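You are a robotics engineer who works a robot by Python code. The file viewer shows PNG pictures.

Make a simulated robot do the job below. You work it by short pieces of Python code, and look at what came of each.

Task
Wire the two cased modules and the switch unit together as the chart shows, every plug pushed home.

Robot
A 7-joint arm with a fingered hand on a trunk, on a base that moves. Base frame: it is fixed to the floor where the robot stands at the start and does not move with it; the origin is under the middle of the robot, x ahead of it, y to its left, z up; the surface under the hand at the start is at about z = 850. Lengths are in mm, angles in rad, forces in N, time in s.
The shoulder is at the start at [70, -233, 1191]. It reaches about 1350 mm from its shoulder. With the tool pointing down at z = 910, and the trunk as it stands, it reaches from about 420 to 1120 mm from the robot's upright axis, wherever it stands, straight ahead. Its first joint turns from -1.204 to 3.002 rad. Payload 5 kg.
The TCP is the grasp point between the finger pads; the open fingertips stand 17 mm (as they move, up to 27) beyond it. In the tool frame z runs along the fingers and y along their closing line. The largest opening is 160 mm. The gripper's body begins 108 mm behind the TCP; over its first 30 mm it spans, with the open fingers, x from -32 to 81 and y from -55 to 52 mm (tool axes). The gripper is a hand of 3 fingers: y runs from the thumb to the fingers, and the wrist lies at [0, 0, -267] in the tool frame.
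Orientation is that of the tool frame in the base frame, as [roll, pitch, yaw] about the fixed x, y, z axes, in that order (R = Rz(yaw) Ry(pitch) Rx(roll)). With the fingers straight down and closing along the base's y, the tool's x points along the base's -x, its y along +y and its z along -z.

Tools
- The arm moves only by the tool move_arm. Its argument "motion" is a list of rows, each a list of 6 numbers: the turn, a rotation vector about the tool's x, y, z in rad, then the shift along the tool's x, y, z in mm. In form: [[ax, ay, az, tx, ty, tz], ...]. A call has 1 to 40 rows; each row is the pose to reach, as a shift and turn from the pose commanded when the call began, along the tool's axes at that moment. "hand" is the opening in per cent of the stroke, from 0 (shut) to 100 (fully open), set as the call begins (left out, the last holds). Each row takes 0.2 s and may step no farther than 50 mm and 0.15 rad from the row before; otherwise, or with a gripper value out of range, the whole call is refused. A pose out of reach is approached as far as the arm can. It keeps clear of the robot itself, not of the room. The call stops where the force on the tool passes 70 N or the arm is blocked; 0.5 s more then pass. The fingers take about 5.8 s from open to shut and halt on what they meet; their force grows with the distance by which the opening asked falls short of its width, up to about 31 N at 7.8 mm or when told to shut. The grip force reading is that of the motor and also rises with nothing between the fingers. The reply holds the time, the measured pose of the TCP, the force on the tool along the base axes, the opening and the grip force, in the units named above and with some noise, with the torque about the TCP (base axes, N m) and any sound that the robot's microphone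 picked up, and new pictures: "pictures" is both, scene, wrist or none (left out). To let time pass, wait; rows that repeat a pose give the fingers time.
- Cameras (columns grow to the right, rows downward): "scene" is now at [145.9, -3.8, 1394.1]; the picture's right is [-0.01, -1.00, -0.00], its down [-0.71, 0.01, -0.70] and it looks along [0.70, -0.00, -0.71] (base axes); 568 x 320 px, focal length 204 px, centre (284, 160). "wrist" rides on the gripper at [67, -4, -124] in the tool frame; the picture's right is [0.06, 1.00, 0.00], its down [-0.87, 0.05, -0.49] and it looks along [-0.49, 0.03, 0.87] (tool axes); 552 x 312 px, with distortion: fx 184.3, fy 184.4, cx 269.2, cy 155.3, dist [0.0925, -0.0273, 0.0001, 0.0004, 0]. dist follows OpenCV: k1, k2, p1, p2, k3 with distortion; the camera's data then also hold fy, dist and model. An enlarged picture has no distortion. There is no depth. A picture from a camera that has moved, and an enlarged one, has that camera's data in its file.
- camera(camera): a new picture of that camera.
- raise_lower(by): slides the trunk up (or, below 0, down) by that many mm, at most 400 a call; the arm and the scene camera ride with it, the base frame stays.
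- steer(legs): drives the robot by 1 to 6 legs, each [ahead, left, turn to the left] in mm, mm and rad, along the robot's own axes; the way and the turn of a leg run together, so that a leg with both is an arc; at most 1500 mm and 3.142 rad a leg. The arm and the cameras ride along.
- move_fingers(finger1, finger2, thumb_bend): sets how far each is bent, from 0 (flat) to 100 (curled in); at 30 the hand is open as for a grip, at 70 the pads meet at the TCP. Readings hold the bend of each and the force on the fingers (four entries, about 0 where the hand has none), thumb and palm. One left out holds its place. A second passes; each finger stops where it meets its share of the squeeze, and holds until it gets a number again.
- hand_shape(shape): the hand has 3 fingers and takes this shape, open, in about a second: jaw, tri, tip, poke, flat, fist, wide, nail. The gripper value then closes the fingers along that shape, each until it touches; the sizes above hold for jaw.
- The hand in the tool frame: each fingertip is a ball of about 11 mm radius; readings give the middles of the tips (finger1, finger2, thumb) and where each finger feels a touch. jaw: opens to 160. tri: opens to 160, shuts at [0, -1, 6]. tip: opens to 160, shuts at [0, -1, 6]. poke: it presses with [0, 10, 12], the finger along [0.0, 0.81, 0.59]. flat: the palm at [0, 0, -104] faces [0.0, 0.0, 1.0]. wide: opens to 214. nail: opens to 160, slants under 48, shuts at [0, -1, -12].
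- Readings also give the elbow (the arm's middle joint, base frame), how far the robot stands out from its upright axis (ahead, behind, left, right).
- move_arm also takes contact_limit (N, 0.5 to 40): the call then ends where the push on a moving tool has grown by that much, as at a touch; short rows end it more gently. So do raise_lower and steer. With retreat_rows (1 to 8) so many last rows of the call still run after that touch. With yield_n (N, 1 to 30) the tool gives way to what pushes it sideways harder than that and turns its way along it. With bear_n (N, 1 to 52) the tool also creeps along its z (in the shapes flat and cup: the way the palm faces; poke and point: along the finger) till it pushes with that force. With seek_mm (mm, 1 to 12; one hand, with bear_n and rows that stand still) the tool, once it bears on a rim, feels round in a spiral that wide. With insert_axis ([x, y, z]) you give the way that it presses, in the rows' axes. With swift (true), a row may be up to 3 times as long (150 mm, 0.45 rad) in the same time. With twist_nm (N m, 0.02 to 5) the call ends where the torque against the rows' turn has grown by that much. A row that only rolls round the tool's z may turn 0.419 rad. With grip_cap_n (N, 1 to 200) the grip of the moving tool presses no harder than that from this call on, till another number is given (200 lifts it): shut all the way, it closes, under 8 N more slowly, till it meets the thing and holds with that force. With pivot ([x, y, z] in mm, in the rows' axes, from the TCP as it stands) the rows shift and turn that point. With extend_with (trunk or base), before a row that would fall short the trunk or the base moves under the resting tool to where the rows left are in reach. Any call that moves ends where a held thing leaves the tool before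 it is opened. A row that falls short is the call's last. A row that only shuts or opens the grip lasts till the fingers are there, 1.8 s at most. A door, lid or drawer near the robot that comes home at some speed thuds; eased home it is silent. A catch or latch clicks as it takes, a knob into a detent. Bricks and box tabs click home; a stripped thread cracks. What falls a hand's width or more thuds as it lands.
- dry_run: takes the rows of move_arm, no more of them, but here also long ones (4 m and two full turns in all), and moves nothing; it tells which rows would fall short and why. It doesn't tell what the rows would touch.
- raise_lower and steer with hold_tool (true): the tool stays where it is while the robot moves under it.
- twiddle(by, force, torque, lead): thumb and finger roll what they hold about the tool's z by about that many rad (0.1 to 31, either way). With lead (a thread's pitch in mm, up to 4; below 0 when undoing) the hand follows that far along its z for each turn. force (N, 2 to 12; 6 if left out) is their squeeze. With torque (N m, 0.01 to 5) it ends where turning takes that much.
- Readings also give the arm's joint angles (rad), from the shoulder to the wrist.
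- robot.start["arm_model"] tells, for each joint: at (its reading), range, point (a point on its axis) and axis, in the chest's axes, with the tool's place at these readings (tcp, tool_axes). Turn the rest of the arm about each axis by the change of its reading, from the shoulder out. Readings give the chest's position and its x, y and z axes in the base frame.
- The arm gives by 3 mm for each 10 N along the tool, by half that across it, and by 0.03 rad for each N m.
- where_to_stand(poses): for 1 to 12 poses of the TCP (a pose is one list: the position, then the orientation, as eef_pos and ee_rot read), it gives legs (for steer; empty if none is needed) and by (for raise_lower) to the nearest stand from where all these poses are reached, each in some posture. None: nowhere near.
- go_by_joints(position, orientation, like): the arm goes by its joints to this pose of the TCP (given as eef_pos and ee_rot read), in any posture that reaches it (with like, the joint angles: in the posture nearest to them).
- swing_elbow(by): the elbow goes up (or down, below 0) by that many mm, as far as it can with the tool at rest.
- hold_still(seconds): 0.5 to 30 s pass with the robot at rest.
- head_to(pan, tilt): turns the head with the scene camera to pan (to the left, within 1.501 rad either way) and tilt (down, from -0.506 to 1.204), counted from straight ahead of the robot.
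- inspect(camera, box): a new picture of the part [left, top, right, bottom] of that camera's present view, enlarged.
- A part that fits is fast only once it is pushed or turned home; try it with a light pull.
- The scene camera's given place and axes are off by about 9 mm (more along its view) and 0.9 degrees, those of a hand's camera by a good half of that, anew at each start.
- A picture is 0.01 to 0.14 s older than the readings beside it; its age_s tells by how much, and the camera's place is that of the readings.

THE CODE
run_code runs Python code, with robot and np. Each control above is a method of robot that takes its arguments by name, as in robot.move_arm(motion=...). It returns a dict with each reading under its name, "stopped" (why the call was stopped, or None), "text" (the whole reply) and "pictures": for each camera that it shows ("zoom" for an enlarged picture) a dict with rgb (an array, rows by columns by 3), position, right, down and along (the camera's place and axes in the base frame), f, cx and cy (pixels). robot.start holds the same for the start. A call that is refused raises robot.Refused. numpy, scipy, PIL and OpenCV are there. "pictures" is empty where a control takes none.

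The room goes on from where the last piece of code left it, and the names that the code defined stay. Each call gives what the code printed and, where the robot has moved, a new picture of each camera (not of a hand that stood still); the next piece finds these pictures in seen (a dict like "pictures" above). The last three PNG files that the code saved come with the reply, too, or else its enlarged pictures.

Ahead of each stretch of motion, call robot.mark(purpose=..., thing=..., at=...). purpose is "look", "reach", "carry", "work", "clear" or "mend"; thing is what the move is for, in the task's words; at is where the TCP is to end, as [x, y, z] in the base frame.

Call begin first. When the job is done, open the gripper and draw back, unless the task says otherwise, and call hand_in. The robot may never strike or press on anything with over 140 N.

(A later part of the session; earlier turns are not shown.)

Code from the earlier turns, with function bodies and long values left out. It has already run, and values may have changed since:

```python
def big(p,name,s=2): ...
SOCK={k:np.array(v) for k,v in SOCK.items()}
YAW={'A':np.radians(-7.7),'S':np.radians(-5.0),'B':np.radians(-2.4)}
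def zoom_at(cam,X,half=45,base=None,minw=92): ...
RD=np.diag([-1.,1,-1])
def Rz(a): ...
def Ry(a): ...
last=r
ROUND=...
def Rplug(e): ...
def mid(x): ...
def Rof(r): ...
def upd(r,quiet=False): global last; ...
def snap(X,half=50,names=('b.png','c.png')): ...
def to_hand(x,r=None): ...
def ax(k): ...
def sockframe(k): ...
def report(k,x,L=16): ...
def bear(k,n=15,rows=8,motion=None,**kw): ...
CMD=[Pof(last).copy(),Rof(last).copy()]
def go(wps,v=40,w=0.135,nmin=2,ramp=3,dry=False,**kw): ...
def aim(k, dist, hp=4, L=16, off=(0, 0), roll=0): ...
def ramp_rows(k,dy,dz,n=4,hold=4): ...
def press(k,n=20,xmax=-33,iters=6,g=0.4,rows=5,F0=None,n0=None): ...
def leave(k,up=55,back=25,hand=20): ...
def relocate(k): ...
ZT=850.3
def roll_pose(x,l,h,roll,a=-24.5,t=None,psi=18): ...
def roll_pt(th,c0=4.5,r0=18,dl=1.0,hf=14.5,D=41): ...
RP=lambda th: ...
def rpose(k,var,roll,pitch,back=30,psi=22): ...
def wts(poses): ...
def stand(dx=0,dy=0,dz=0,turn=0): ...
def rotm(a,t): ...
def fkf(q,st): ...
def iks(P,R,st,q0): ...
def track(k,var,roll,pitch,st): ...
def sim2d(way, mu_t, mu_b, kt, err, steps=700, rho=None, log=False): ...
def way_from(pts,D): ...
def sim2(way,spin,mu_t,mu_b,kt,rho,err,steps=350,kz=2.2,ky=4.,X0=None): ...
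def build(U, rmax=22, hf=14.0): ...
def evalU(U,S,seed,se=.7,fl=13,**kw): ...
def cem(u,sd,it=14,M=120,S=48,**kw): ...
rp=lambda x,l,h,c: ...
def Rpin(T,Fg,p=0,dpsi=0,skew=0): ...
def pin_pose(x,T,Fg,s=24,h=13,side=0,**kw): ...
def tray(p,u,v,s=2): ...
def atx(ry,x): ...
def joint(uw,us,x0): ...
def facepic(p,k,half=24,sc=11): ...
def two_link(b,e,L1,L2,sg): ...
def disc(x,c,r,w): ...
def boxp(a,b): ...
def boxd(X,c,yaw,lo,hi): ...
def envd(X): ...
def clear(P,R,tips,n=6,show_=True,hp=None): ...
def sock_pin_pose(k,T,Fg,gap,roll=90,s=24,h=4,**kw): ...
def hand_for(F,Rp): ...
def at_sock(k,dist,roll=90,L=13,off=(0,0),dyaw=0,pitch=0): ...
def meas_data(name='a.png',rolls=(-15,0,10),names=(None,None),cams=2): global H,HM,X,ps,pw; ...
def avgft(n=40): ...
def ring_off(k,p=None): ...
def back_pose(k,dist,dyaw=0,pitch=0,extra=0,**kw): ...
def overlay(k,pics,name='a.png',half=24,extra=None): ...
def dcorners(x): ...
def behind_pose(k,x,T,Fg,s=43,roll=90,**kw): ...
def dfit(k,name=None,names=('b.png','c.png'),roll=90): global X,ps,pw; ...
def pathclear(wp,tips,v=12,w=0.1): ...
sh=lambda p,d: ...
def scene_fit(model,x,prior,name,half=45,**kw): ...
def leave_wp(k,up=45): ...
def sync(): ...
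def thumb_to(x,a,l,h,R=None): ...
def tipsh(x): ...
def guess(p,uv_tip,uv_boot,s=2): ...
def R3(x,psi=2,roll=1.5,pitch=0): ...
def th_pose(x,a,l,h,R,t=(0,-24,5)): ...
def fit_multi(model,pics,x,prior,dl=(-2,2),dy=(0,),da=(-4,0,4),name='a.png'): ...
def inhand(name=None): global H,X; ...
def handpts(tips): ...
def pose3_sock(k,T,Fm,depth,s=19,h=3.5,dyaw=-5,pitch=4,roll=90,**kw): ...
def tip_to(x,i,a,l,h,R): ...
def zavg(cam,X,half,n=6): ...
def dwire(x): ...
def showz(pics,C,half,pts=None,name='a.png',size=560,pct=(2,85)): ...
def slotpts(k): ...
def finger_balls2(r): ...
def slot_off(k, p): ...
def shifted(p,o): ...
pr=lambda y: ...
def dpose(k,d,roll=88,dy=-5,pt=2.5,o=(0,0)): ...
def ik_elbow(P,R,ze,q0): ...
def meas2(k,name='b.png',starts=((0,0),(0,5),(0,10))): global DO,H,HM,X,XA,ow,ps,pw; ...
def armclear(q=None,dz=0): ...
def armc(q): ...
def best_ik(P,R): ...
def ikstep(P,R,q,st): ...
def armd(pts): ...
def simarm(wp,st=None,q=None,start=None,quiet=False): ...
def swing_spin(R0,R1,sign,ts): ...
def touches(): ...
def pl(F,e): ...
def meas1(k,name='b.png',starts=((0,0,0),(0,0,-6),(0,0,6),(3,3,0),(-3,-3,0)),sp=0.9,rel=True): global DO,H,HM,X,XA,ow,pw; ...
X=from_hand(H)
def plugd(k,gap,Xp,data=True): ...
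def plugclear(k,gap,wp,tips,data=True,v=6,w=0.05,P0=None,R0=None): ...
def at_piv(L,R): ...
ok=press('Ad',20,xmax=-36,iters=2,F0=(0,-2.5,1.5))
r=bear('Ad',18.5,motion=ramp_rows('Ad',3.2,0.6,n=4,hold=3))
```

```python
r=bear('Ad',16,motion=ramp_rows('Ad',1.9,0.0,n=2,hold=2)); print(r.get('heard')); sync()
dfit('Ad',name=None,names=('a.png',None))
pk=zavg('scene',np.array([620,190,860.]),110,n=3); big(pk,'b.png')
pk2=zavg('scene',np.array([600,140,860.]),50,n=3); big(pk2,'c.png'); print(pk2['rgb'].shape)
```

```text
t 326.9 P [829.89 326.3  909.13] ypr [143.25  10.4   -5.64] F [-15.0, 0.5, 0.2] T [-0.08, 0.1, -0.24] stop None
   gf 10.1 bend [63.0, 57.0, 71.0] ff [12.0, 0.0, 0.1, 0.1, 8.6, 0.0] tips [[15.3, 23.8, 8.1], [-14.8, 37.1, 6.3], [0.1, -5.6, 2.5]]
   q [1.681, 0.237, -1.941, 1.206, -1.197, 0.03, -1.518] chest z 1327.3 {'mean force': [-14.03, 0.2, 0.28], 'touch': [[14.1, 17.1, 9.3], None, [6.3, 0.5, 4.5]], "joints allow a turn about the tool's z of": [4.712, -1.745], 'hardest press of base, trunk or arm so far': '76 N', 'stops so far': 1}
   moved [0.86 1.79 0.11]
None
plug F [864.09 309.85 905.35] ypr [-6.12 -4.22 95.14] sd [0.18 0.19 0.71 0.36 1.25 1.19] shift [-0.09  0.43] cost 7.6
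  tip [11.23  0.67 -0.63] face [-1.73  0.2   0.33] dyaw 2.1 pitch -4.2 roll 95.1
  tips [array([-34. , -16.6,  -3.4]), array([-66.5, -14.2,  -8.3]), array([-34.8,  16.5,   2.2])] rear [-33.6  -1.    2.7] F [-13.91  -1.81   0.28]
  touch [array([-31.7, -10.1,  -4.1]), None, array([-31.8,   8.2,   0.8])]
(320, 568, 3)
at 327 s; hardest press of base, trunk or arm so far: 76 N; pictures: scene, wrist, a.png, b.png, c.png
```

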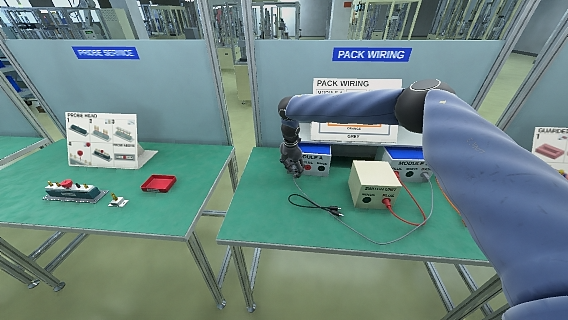

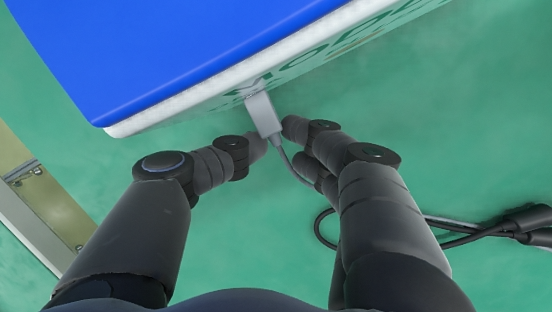

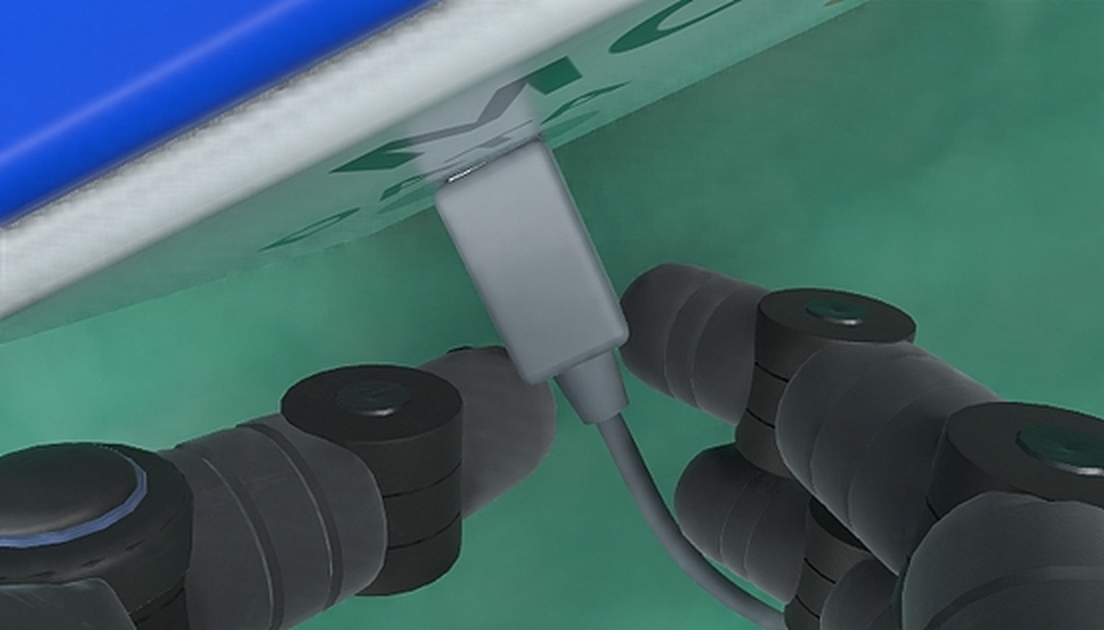

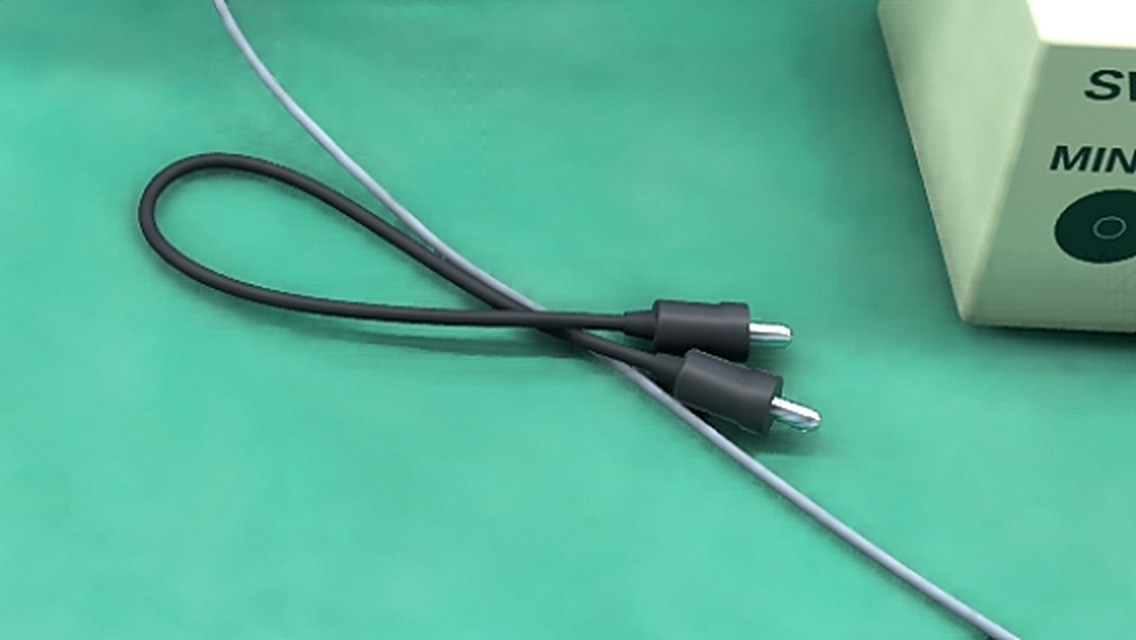

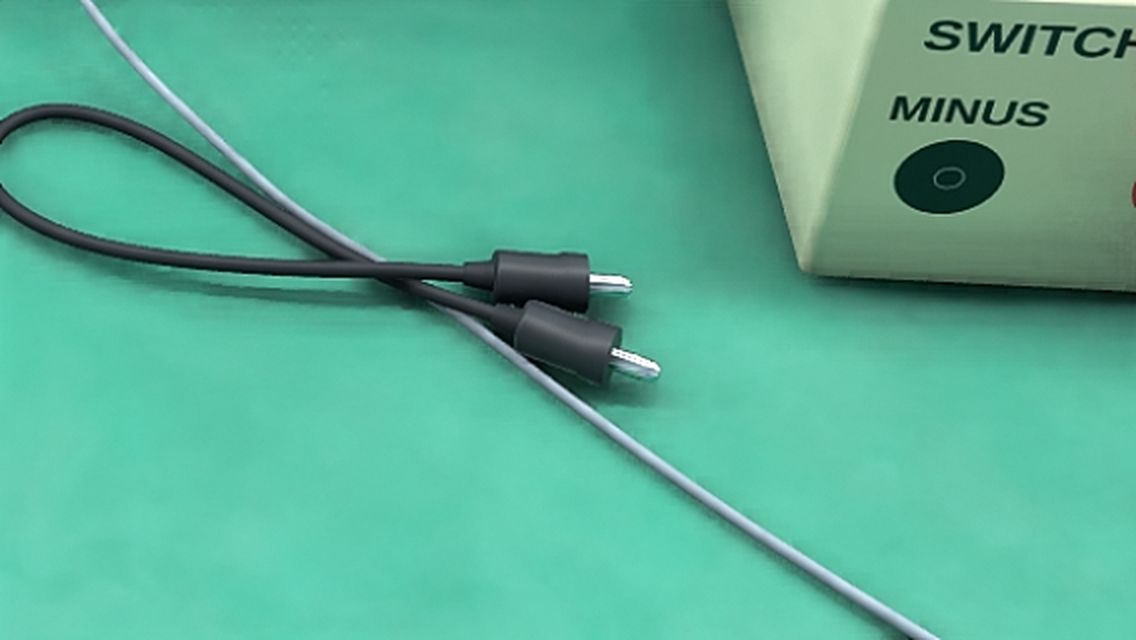

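```python
xa=guess(pk2,(633,286),(465,272)); xb=guess(pk2,(661,371),(485,313))
print(xa,xb)
KA=fit_multi(ROUND,[pk2],xa,lambda y:np.array([(y[2]-ZT-9.6)/.5,(y[4]+3)/5,y[5]/.5]),dl=(-1,1),da=(-5,-2,1,4),name='a.png')
KB=fit_multi(ROUND,[pk2],xb,lambda y:np.array([(y[2]-30*np.sin(np.radians(y[4]))-ZT-10.5)/.7,(y[4]-12)/6,y[5]/.5]),dl=(-1,1),da=(-5,-2,1,4),name='b.png')
print(Rz(KA[3]).T@(KB[:3]-KA[:3]), Rz(KA[3]).T@(KB[:3]-Rplug(KB[3:])[:,0]*32-KA[:3]))
relocate('Sm'); relocate('Am'); relocate('Ap')
```

```text
[620.77 131.1  860.02 262.21   1.     0.  ] [588.96 130.03 860.01 244.15   1.     0.  ]
plug F [620.12 132.3  859.9 ] ypr [265.99  -3.39  -0.  ] sd [0.51 0.33 0.5  1.98 2.18 0.5 ] shift [] cost 2.9
plug F [587.48 129.79 861.73] ypr [242.88   1.8   -0.01] sd [1.04 0.35 1.18 1.7  1.78 0.5 ] shift [] cost 7.8
[  4.78 -32.39   1.84] [-24.63 -19.83   0.83]
Sm q 0.82 moved [0.29 0.31 0.  ]
Am q 0.98 moved [0.38 0.36 0.  ]
Ap q 0.67 moved [0.16 0.13 0.  ]
at 327 s; hardest press of base, trunk or arm so far: 76 N; pictures: a.png, b.png
```

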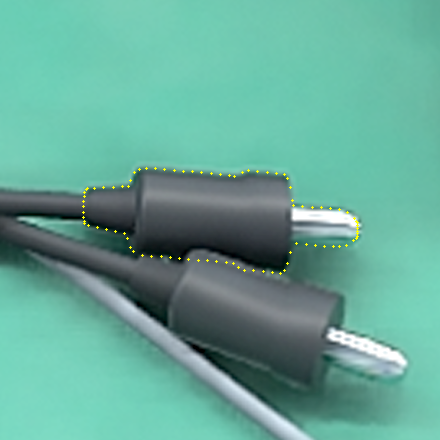

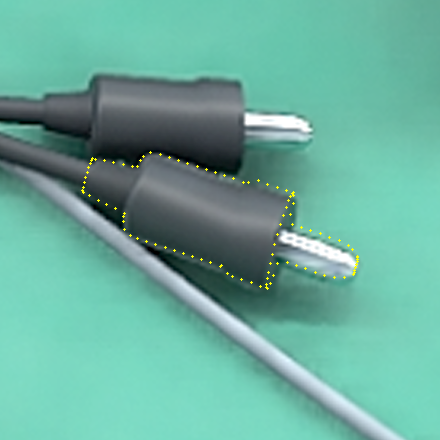

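```python
r=leave('Ad',up=45,back=30,hand=20)
pw=zavg('wrist',SOCK['Ad']-ax('Ad')*15,42,n=2); big(pw,'a.png')
VAR='a'; FF=1
Rk=R3(KA,psi=2,roll=1); tgt=th_pose(KA,-19,12,60,Rk)
Rs=swing_spin(CMD[1],Rk,1,(0.25,0.5,0.75))
P0=CMD[0].copy(); wp=[(P0+(tgt[0]-P0)*t+[0,0,z],R) for t,z,R in zip((0.3,0.58,0.82),(18,26,20),Rs)]+[tgt]
pathclear(wp,[[15,25,6],[-15,25,6],[0,-24,5]]); q=simarm(wp); ok=go(wp,dry=True)
```

```text
t 328.7 P [797.17 329.9  954.01] ypr [143.48  10.74  -5.93] F [-0.4, -0.2, -0.3] T [-0.01, -0.01, -0.01] stop None
   gf 0.1 bend [62.0, 62.0, 62.0] ff [0.0, 0.0, 0.1, 0.0, 0.1, 0.0] tips [[15.5, 28.0, 5.4], [-14.9, 25.8, 5.7], [-0.3, -28.2, 4.3]]
   q [1.735, 0.283, -1.904, 1.344, -1.246, 0.014, -1.445] chest z 1327.5 {"joints allow a turn about the tool's z of": [4.538, -1.92], 'hardest press of base, trunk or arm so far': '76 N', 'stops so far': 1}
   miss cam [-3.03 -0.68 -0.11] eef [-2.5  -0.58  1.17] rot [ 0.02 -0.44  0.28]
   swing 11 spin 236
   min clearance (36.1, 'thj2', 'A') at 2 of 42 end (46.0, 'thnail', 'bench')
    sim q [ 1.56  0.68 -1.66  1.7  -1.47 -0.04  2.62] worst (167, 'link', 'S') end (167, 'link', 'S') margin (0.0, 5) err 0.0 elbow [ 377. -190. 1319.] j5 [ 630.  150. 1277.]
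34 every row is in reach
at 329 s; hardest press of base, trunk or arm so far: 76 N; pictures: scene, wrist, a.png
```

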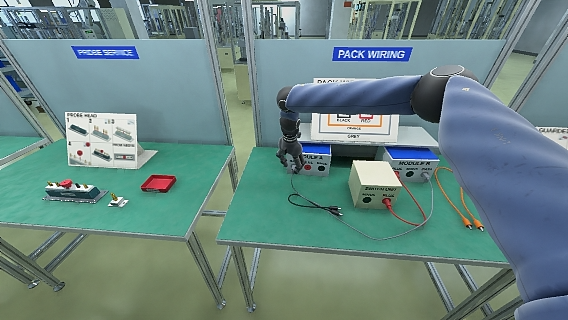

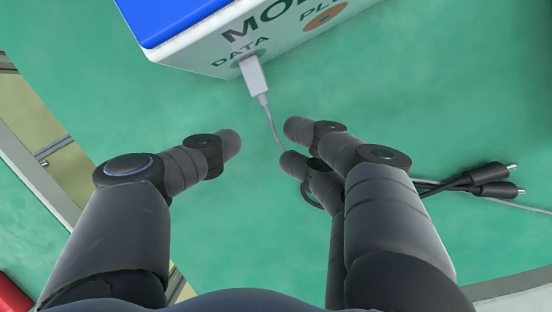

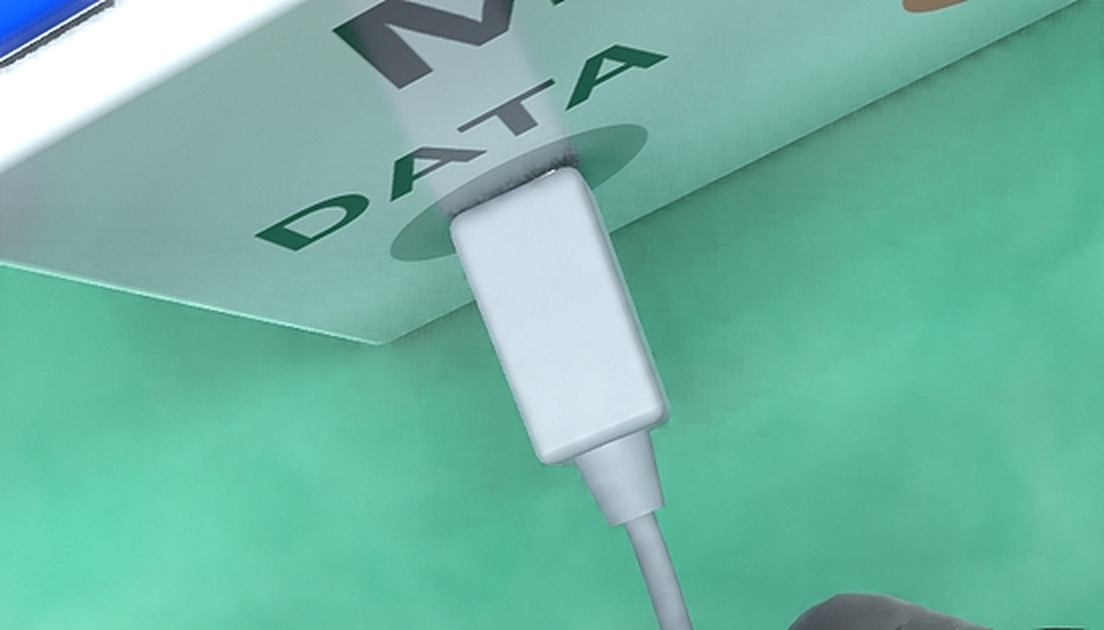

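```python
pwk0=zavg('wrist',KA[:3]+[-15,15,0],55,n=3)
robot.mark(purpose='reach',thing='black plug',at=[float(v) for v in th_pose(KA,-18.5,23,13,Rk)[0]])
r=go(wp,v=30,w=0.142,hand=17)
pw=zavg('wrist',KA[:3]+[-12,12,0],50,n=3); big(pw,'c.png')
KA=fit_multi(ROUND,[pw,pk2],KA,lambda y:np.array([(y[2]-ZT-9.6)/.7,(y[4]+3)/5,y[5]/.5]),dl=(-1.5,1.5),da=(-3,0,3),name='a.png')
KB=fit_multi(ROUND,[pw,pk2],KB,lambda y:np.array([(y[2]-30*np.sin(np.radians(y[4]))-ZT-10.5)/2,(y[4]-8)/10,y[5]/.5]),dl=(-3,0,3),dy=(-6,0),da=(-3,0,3),name='b.png')
print(Rz(KA[3]).T@(KB[:3]-KA[:3]), Rz(KA[3]).T@(KB[:3]-Rplug(KB[3:])[:,0]*32-KA[:3])); tipsh(KA)
```

```text
t 335.3 P [632.51 149.98 915.8 ] ypr [-92.03  -0.34   1.15] F [0.4, 0.6, -0.7] T [0.0, -0.02, 0.02] stop None
   gf 0.2 bend [63.0, 63.0, 63.0] ff [0.0, 0.0, 0.1, 0.0, 0.0, 0.0] tips [[14.3, 24.4, 5.0], [-15.4, 24.2, 5.7], [-0.3, -24.9, 5.0]]
   q [1.749, 0.654, -1.941, 1.754, -1.286, 0.065, 2.691] chest z 1325.6 {"joints allow a turn about the tool's z of": [0.349, -5.76], 'hardest press of base, trunk or arm so far': '76 N', 'stops so far': 1}
   miss cam [-0.86 -1.28  0.08] eef [-2.67 -1.16  0.48] rot [-0.31 -0.14 -0.02]
plug F [619.65 130.95 860.54] ypr [262.8   -0.29  -0.01] sd [0.14 0.25 0.55 0.34 0.74 0.5 ] shift [-1.01  0.21] cost 8.3
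plug F [589.43 129.68 860.78] ypr [240.5    3.02   0.02] sd [0.27 0.34 1.02 0.49 0.97 0.5 ] shift [0.45 1.15] cost 7.6
[  5.05 -29.82   0.24] [-24.52 -17.7   -1.44]
[[-36.9, 33.5, 60.9], [-7.3, 36.0, 60.4], [-17.9, -14.3, 60.0]]
at 335 s; hardest press of base, trunk or arm so far: 76 N; pictures: scene, wrist, c.png, a.png, b.png
```

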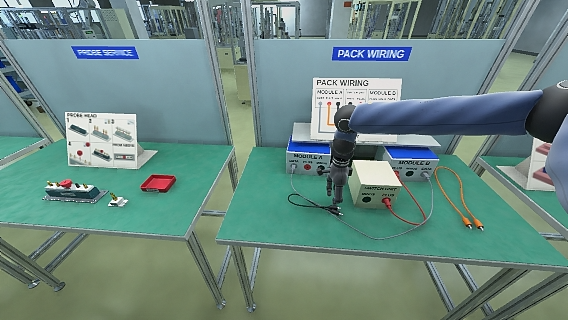

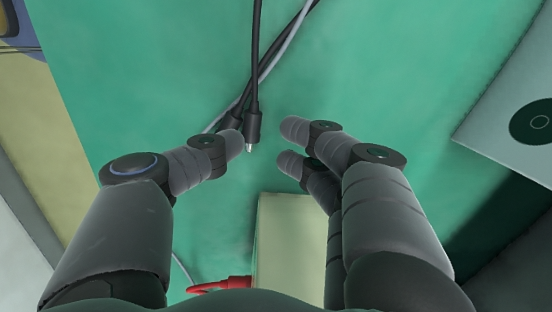

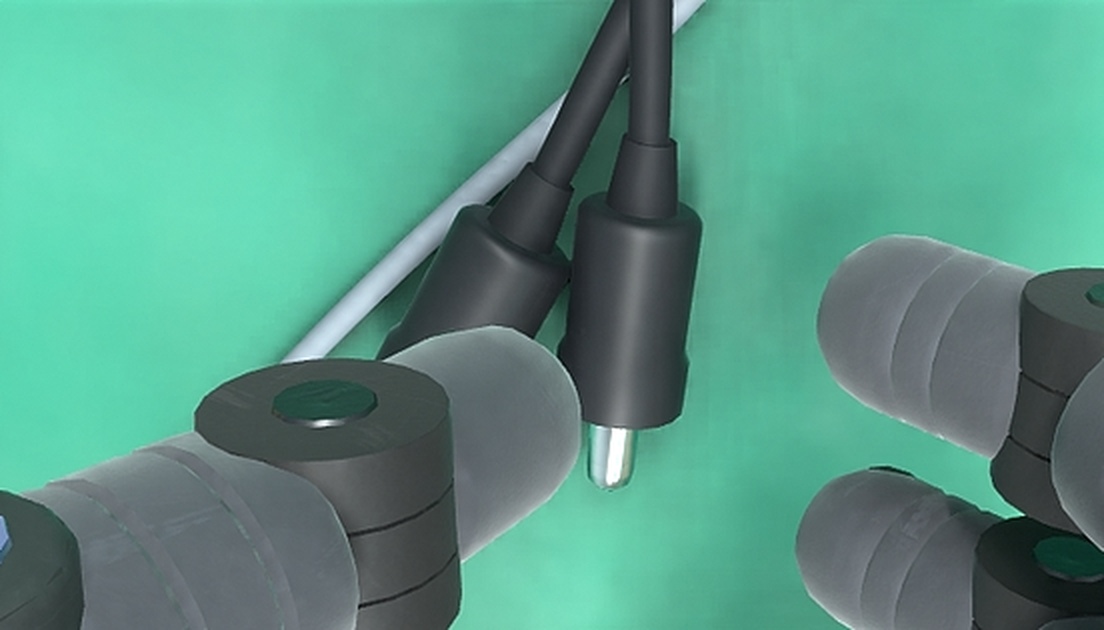

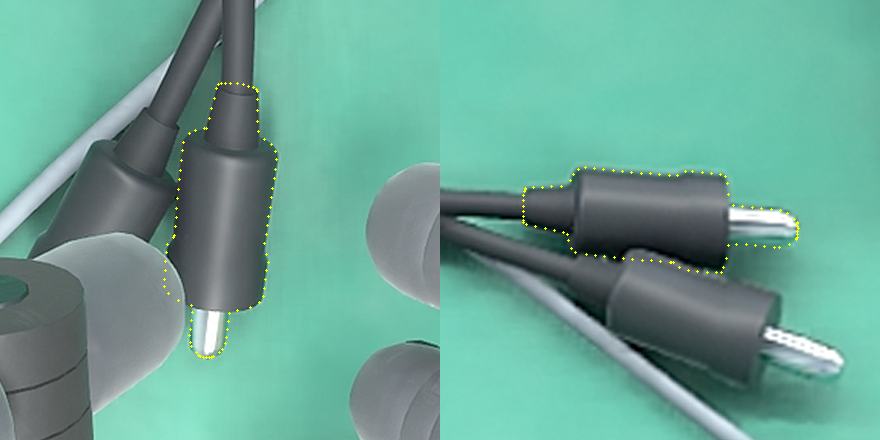

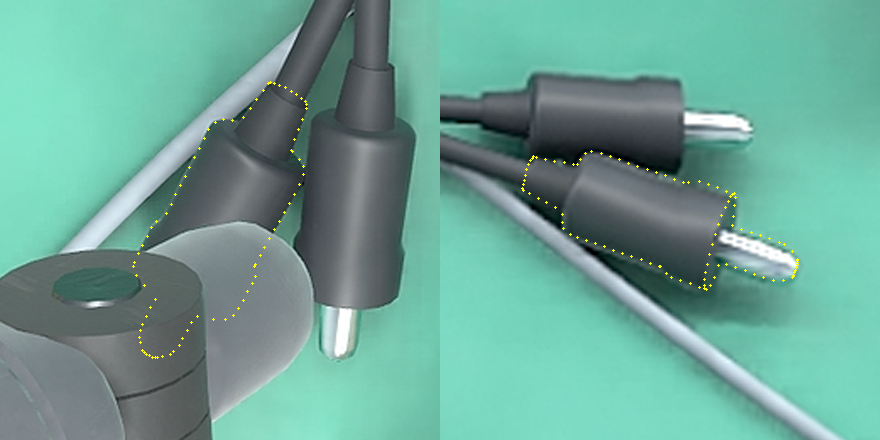

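```python
sync(); Rk=R3(KA,psi=2,roll=1)
wp=[thumb_to(KA,-17.5,l,h,Rk) for l,h in ((-8,40),(-9,31.5),(-16,26),(-21.5,20))]
r=go(wp,v=5,ramp=1,contact_limit=4)
tipsh(KA); pw,ps=snap(mid(KA),50,('a.png','b.png'))
```

```text
t 337.7 P [635.27 148.1  885.95] ypr [-95.04  -0.08   0.76] F [-0.6, -0.5, -0.2] T [0.0, 0.0, 0.0] stop stopped in row 9: the force on the tool changed by as much as was asked; the commanded pose now lies on the row's line, as far along as the tool got
   gf 0.1 bend [63.0, 63.0, 63.0] ff [0.1, 0.0, 0.0, 0.0, 0.1, 0.1] tips [[14.3, 24.4, 5.0], [-15.4, 24.2, 5.7], [-0.3, -24.9, 5.0]]
   q [1.719, 0.648, -1.96, 1.726, -1.255, 0.051, 2.724] chest z 1323.3 {"joints allow a turn about the tool's z of": [0.349, -5.934], 'hardest press of base, trunk or arm so far': '76 N', 'stops so far': 1, 'stopped in row 9': "the force on the tool changed by as much as was asked; the commanded pose now lies on the row's line, as far along as the tool got"}
   miss cam [10.02 -0.97 10.22] eef [ 9.95 -1.06 10.27] rot [-0.02  0.24  0.17]
[[-34.2, 37.3, 31.0], [-4.5, 38.2, 30.3], [-17.7, -11.5, 30.3]]
at 338 s; hardest press of base, trunk or arm so far: 76 N; pictures: scene, wrist, a.png, b.png
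```

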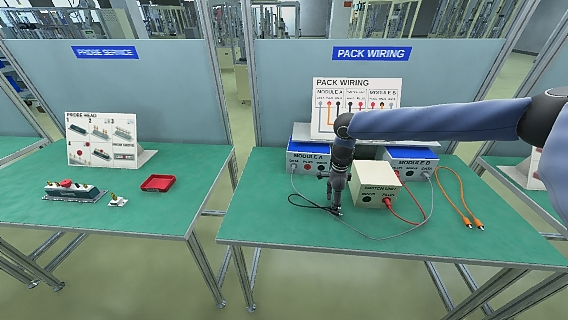

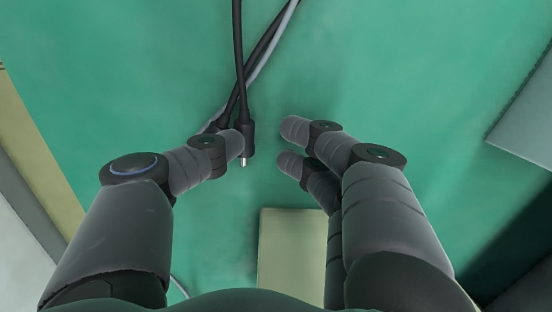

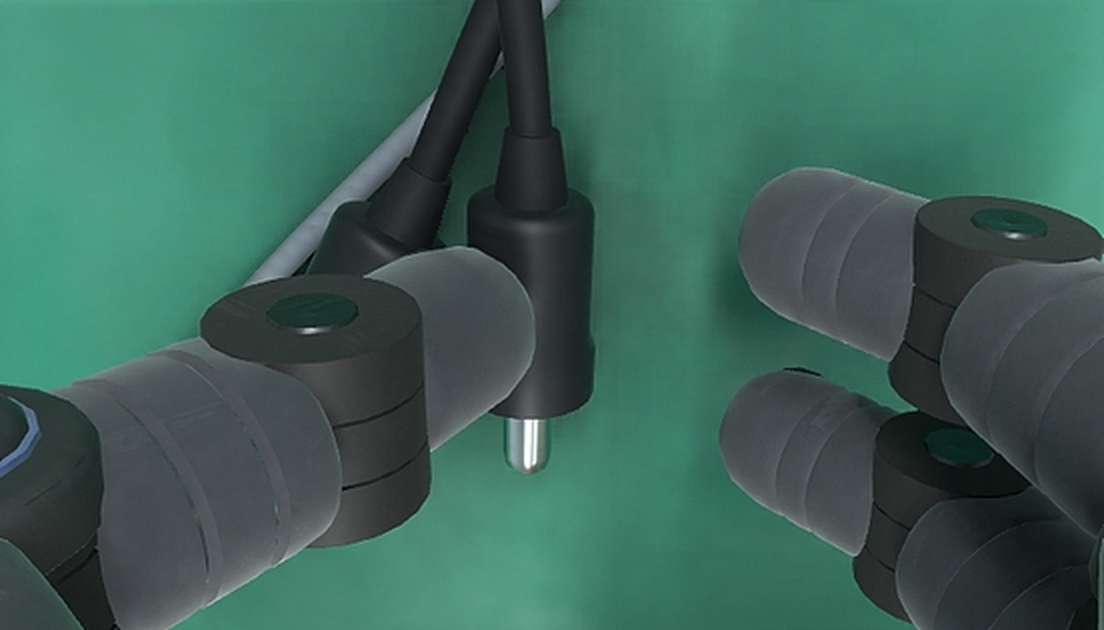

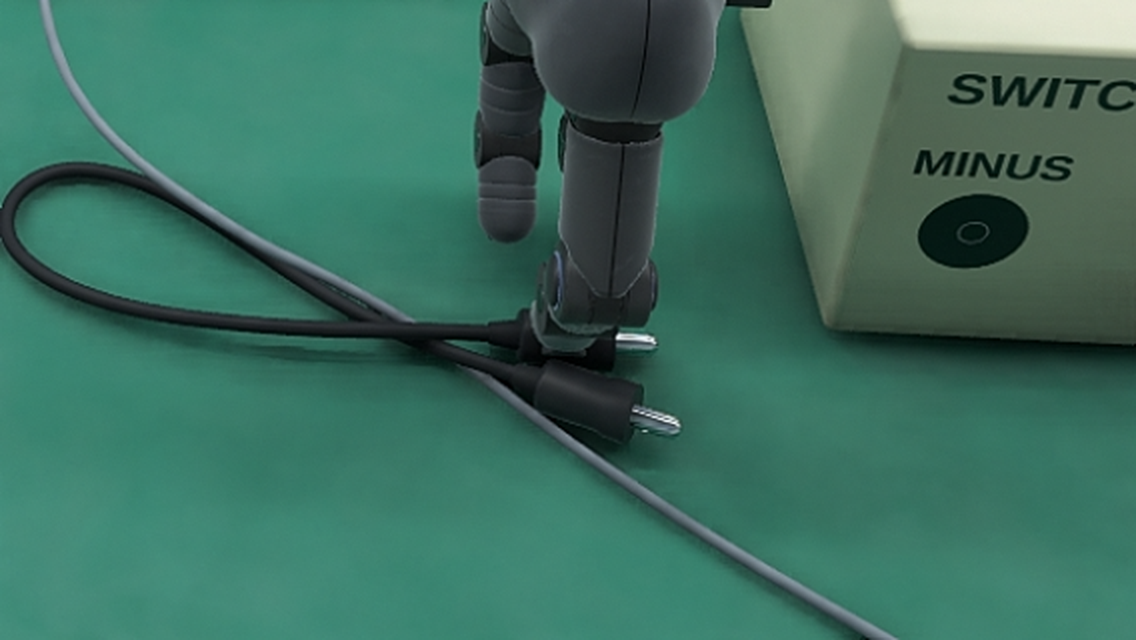

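```python
sync()
wp=[thumb_to(KA,-17.5,l,h,Rk) for l,h in ((-17,29.3),(-22,25),(-24.5,19))]
r=go(wp,v=3,ramp=1,contact_limit=6)
tipsh(KA); pw,ps=snap(mid(KA),50,('a.png','b.png'))
```

```text
t 339.4 P [621.82 149.61 874.19] ypr [-95.06   0.02   1.21] F [1.2, 0.2, -0.7] T [0.01, 0.0, 0.0] stop None
   gf 0.0 bend [63.0, 63.0, 63.0] ff [0.1, 0.1, 0.1, 0.0, 0.3, 0.0] tips [[14.3, 24.4, 5.0], [-15.4, 24.2, 5.7], [-0.7, -25.9, 5.3]]
   q [1.703, 0.66, -1.958, 1.759, -1.244, 0.021, 2.745] chest z 1323.3 {'touch': [None, None, [4.0, -35.8, 10.0]], "joints allow a turn about the tool's z of": [0.175, -5.934], 'hardest press of base, trunk or arm so far': '76 N', 'stops so far': 1}
   miss cam [-0.45  0.17 -0.54] eef [ 0.83 -0.34  0.57] rot [ 0.03 -0.21  0.14]
[[-34.0, 23.8, 19.4], [-4.3, 24.7, 18.7], [-17.1, -25.9, 18.0]]
at 339 s; hardest press of base, trunk or arm so far: 76 N; pictures: scene, wrist, a.png, b.png
```

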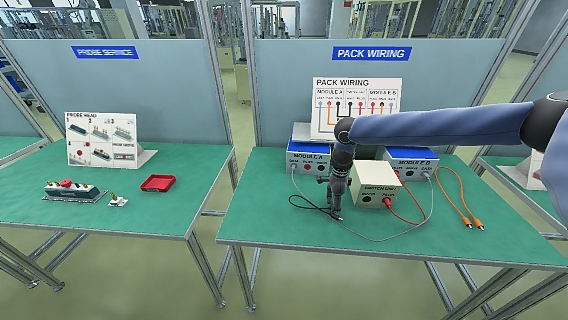

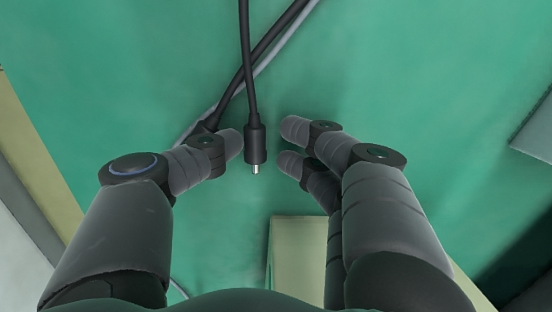

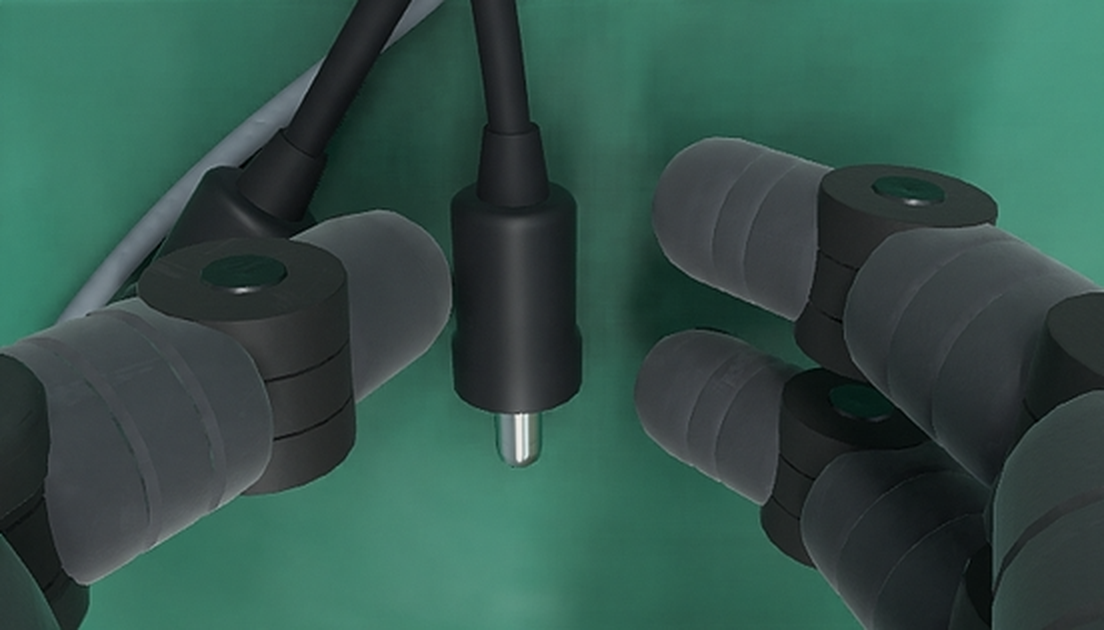

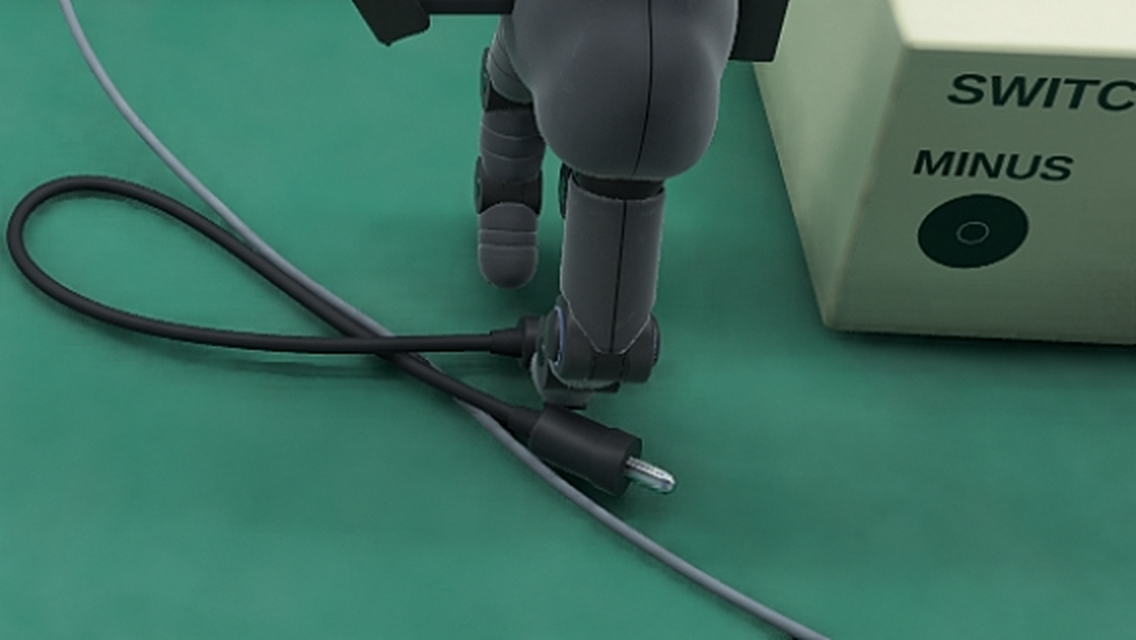

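```python
bp=lambda y:np.array([(y[2]-ZT-10)/.5,(y[4]+1)/5,y[5]/.5])
KA=fit_multi(ROUND,[pw],KA+np.r_[Rz(KA[3])@[0,-5,0],3,0,0],bp,dl=(-1.5,1.5),da=(-2,2),name='b.png'); tipsh(KA)
Rk=R3(KA,psi=2,roll=1); sync()
r=go([thumb_to(KA,-18.5,-23.3,13.3,Rk)],v=1.8,ramp=0,contact_limit=2.5)
T=tipsh(KA)
r=upd(robot.move_arm(motion=[[0]*6],hand=0,grip_cap_n=14)); sync()
H=to_hand(KA); inhand('b.png'); print(X); pw,ps=snap(mid(X),50,('a.png',None))
```

```text
plug F [615.33 131.55 860.27] ypr [267.76  -3.18  -0.01] sd [0.13 0.32 0.41 0.34 1.72 0.5 ] shift [] cost 2.3
[[-31.4, 31.0, 19.4], [-1.7, 29.3, 18.7], [-18.9, -20.0, 18.0]]
t 340.7 P [618.48 151.44 869.61] ypr [-90.83   0.15   0.99] F [0.5, -0.1, 0.0] T [0.02, 0.0, 0.01] stop None
   gf 0.1 bend [63.0, 63.0, 62.0] ff [0.0, 0.1, 0.1, 0.1, 0.3, 0.0] tips [[14.3, 24.4, 5.0], [-15.4, 24.2, 5.7], [0.4, -25.6, 3.4]]
   q [1.7, 0.66, -1.962, 1.765, -1.236, 0.019, 2.674] chest z 1323.3 {"joints allow a turn about the tool's z of": [0.349, -5.76], 'hardest press of base, trunk or arm so far': '76 N', 'stops so far': 1}
   miss cam [-0.1  -0.1   0.26] eef [-0.57 -1.04  0.85] rot [ 0.19  0.01 -0.59]
[[-34.9, 26.5, 14.8], [-5.2, 27.0, 14.0], [-19.8, -23.2, 15.5]]
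t 342.1 P [618.44 151.44 869.71] ypr [-90.86   0.15   0.98] F [-0.3, -0.1, -0.2] T [-0.01, 0.03, 0.02] stop None
   gf 11.0 bend [68.0, 67.0, 67.0] ff [3.3, 5.6, 0.0, 0.1, 9.1, 0.0] tips [[15.1, 15.3, 6.1], [-15.3, 17.1, 7.4], [-0.3, -16.9, 5.2]]
   q [1.7, 0.66, -1.962, 1.765, -1.236, 0.019, 2.674] chest z 1323.3 {'mean force': [0.1, 0.02, 0.3], 'touch': [[12.2, 8.1, 8.7], [-14.9, 9.0, 8.4], [-0.3, -9.9, 8.2]], "joints allow a turn about the tool's z of": [0.349, -5.76], 'hardest press of base, trunk or arm so far': '76 N', 'stops so far': 1}
plug F [616.58 130.59 860.77] ypr [-96.73  -3.54  -0.02] sd [0.17 0.52 0.8  0.45 1.85 0.5 ] shift [] cost 3.3
[[-37.7, 13.2, 0.8], [-7.6, 18.1, 1.3], [-19.1, -17.3, 2.3]]
[616.58 130.59 860.77 -96.73  -3.54  -0.02]
at 342 s; hardest press of base, trunk or arm so far: 76 N; pictures: scene, wrist, b.png, a.png
```

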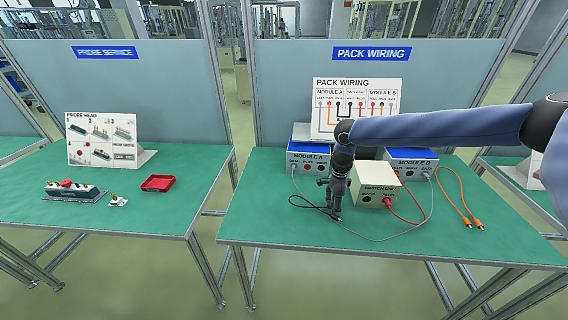

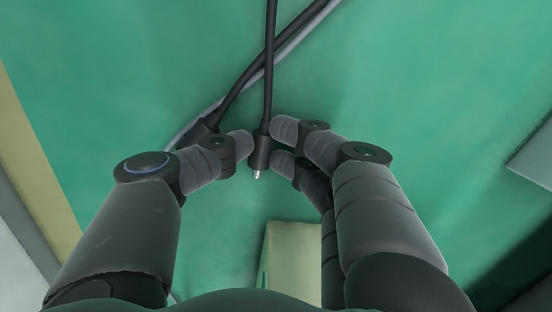

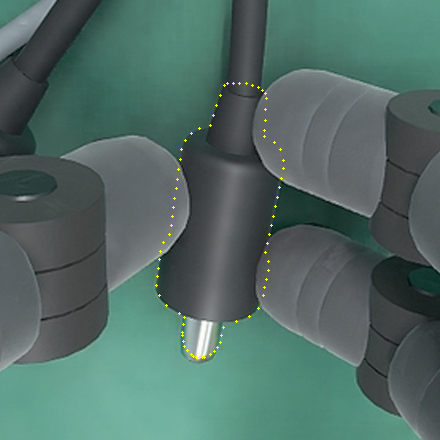

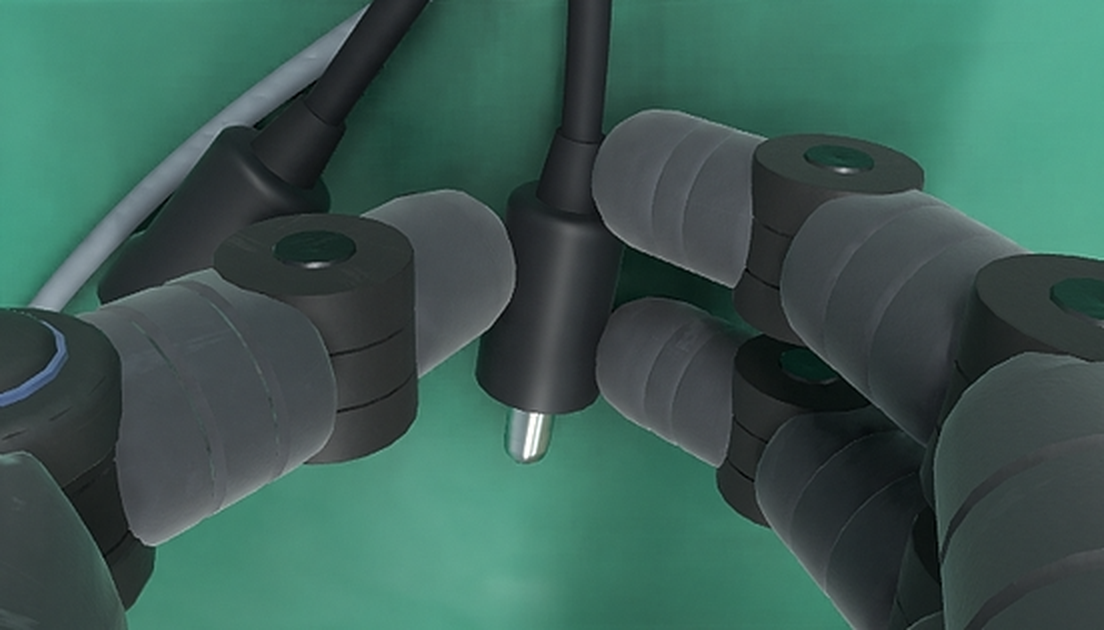

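```python
def hpose(F,yaw,hp=0):
    a=H[1][:,0]; b=RD@a; R=Rz(yaw)@Ry(-hp)@Rz(-np.degrees(np.arctan2(b[1],b[0])))@RD
    return np.array(F,float)-R@H[0],R
sync(); T=last['fingertips']
wp=[(CMD[0]+[0,0,22],CMD[1]),hpose([590,105,900],-82,1),hpose([572,48,905],-45,2),aim('Sm',14,hp=3)]
res=pathclear(wp,T); simarm(wp); ok=go(wp,dry=True); clear(*aim('Sm',-8,hp=3),T)
if ok and min(a[0] for a in res[3:])>8:
    robot.mark(purpose='carry',thing='black plug',at=[float(v) for v in wp[-1][0]])
    r=go(wp,v=14,w=0.1)
    inhand('b.png'); report('Sm',X); pw,ps=snap(mid(X),50,('a.png','c.png'))
```

```text
min clearance (7.8, 'f2nail', 'bench') at 0 of 20 end (27.5, 'f2tip', 'S')
    sim q [ 1.88  0.88 -2.13  1.89 -1.19  0.04  0.96] worst (148, 'link', 'S') end (150, 'link', 'S') margin (0.19, 5) err 0.0 elbow [ 287. -279. 1418.] j5 [ 553.   19. 1273.]
15 every row is in reach
    [(5.5, 'f2tip', 'S'), (5.6, 'f2j1', 'S'), (6.9, 'f2j2', 'S'), (8.4, 'f2prox', 'S'), (8.6, 'f2nail', 'S'), (12.6, 'thj2', 'S')]
t 346.5 P [576.78  15.62 914.08] ypr [ 0.81 -2.82 -0.65] F [0.2, -0.3, -0.7] T [0.01, -0.04, 0.02] stop None
   gf 13.8 bend [68.0, 66.0, 67.0] ff [5.0, 7.0, 0.0, 0.1, 12.0, 0.0] tips [[15.1, 15.3, 6.1], [-15.3, 17.1, 7.4], [-0.5, -17.1, 4.4]]
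   q [1.902, 0.869, -2.161, 1.902, -1.173, 0.042, 0.976] chest z 1325.7 {'touch': [[13.3, 7.5, 9.0], [-15.1, 11.0, 8.7], [-0.9, -8.4, 7.6]], "joints allow a turn about the tool's z of": [2.094, -4.014], 'hardest press of base, trunk or arm so far': '76 N', 'stops so far': 1}
   miss cam [1.6  0.13 1.15] eef [ 1.42 -0.69  0.77] rot [-0.34  0.16  0.18]
plug F [598.16  14.24 905.96] ypr [-5.04 -0.81 -1.34] sd [0.54 0.17 0.74 0.41 1.69 0.5 ] shift [] cost 0.7
[[-37.7, 13.1, 0.9], [-7.6, 18.0, 1.6], [-19.0, -17.6, 3.3]]
  tip [-12.41   0.5    0.63] face [-28.41   0.43   0.85] dyaw 0.3 pitch -0.8 roll -1.3
at 347 s; hardest press of base, trunk or arm so far: 76 N; pictures: scene, wrist, b.png, a.png, c.png
```

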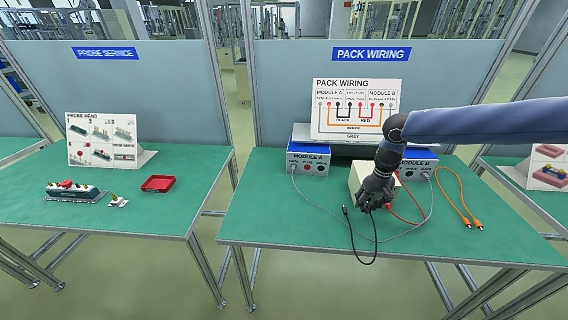

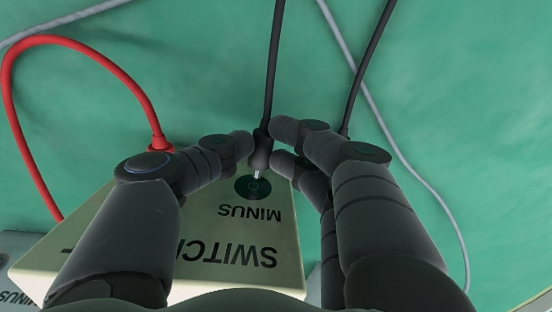

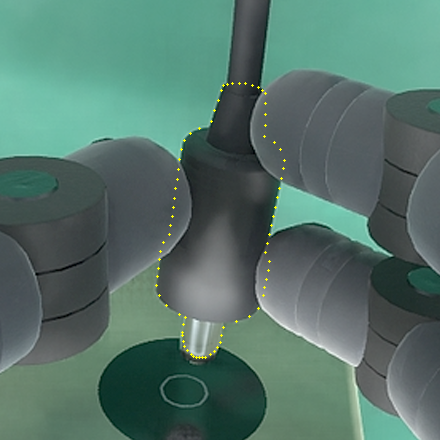

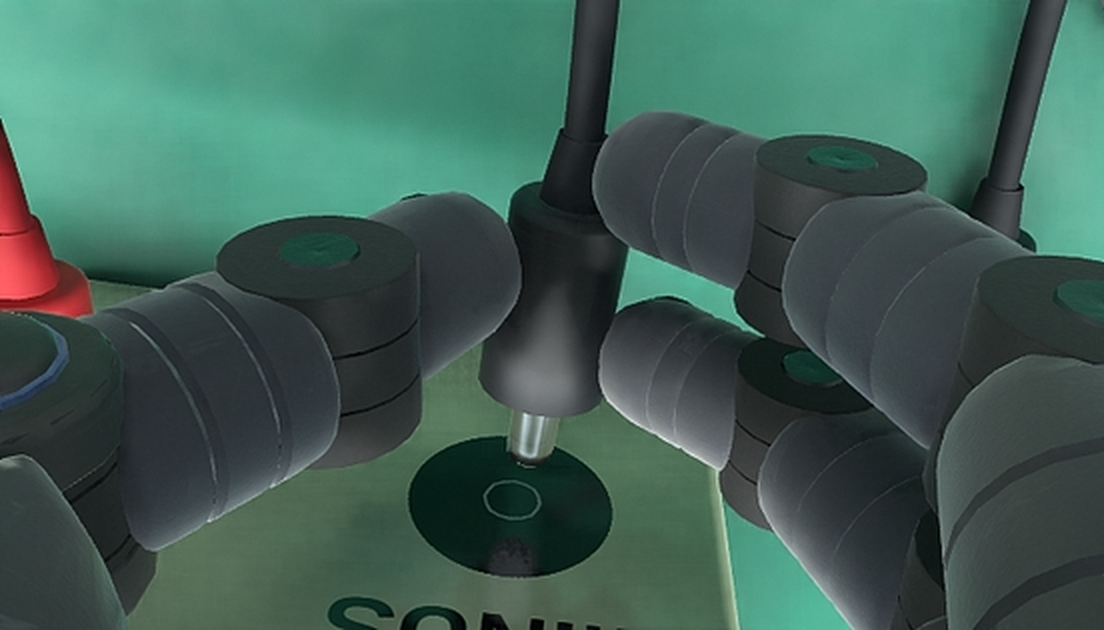

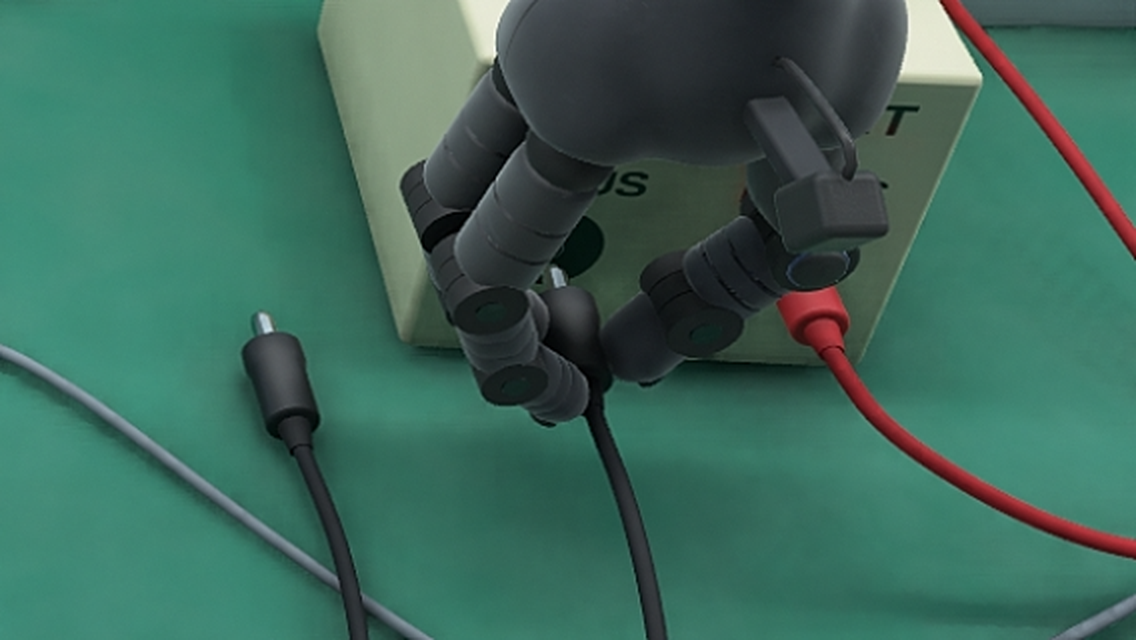

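```python
o=ring_off('Sm',pw); print(np.degrees(YAW['S']))
```

```text
ring q 0.93 R 18.28 [ 0.   -1.19 -0.24] wrist
-5.32091435415877
at 347 s; hardest press of base, trunk or arm so far: 76 N; pictures: none, as the robot has not moved
```

```python
sync(); SF=sockframe('Sm')
tg=aim('Sm',1.5,hp=3,off=(o[1],o[2]))
robot.mark(purpose='work',thing='black plug into the switch unit',at=[float(v) for v in aim('Sm',-8,hp=3)[0]])
r=go([tg],v=3,ramp=1,contact_limit=4)
def chk(k,big_='a.png'):
    global o,pw
    inhand('b.png'); pw=zoom_at('wrist',SOCK[k]-ax(k)*12,45); 
    if big_: big(pw,big_)
    o=ring_off(k,pw); report(k,np.r_[X[:3]-sockframe(k)@o,X[3:]])
chk('Sm')
```

```text
t 347.8 P [587.65  13.58 912.14] ypr [ 0.69 -3.23 -0.23] F [-0.1, -0.4, 0.3] T [-0.02, 0.02, 0.0] stop None
   gf 13.7 bend [68.0, 66.0, 67.0] ff [5.0, 7.0, 0.0, 0.0, 12.0, 0.0] tips [[15.1, 15.3, 6.1], [-15.3, 17.1, 7.4], [-0.5, -17.1, 4.4]]
   q [1.895, 0.871, -2.157, 1.88, -1.162, 0.044, 0.956] chest z 1325.7 {'touch': [[13.0, 7.9, 7.7], [-15.6, 10.0, 9.1], [-1.1, -8.3, 8.0]], "joints allow a turn about the tool's z of": [2.094, -4.014], 'hardest press of base, trunk or arm so far': '76 N', 'stops so far': 1}
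   miss cam [ 0.17  0.54 -0.99] eef [-0.28 -0.75 -0.52] rot [ 0.08 -0.24  0.18]
plug F [609.19  12.17 904.1 ] ypr [-5.21 -0.11 -0.87] sd [0.54 0.18 0.74 0.42 1.67 0.5 ] shift [] cost 0.8
[[-37.8, 13.1, 1.2], [-7.7, 18.0, 1.7], [-19.1, -17.6, 3.4]]
  ring q 0.85 R 18.24 [-0.   -0.36 -0.6 ] wrist
  tip [-1.24 -0.22 -0.43] face [-17.24  -0.25  -0.4 ] dyaw 0.1 pitch -0.1 roll -0.9
at 348 s; hardest press of base, trunk or arm so far: 76 N; pictures: scene, wrist, b.png, a.png
```

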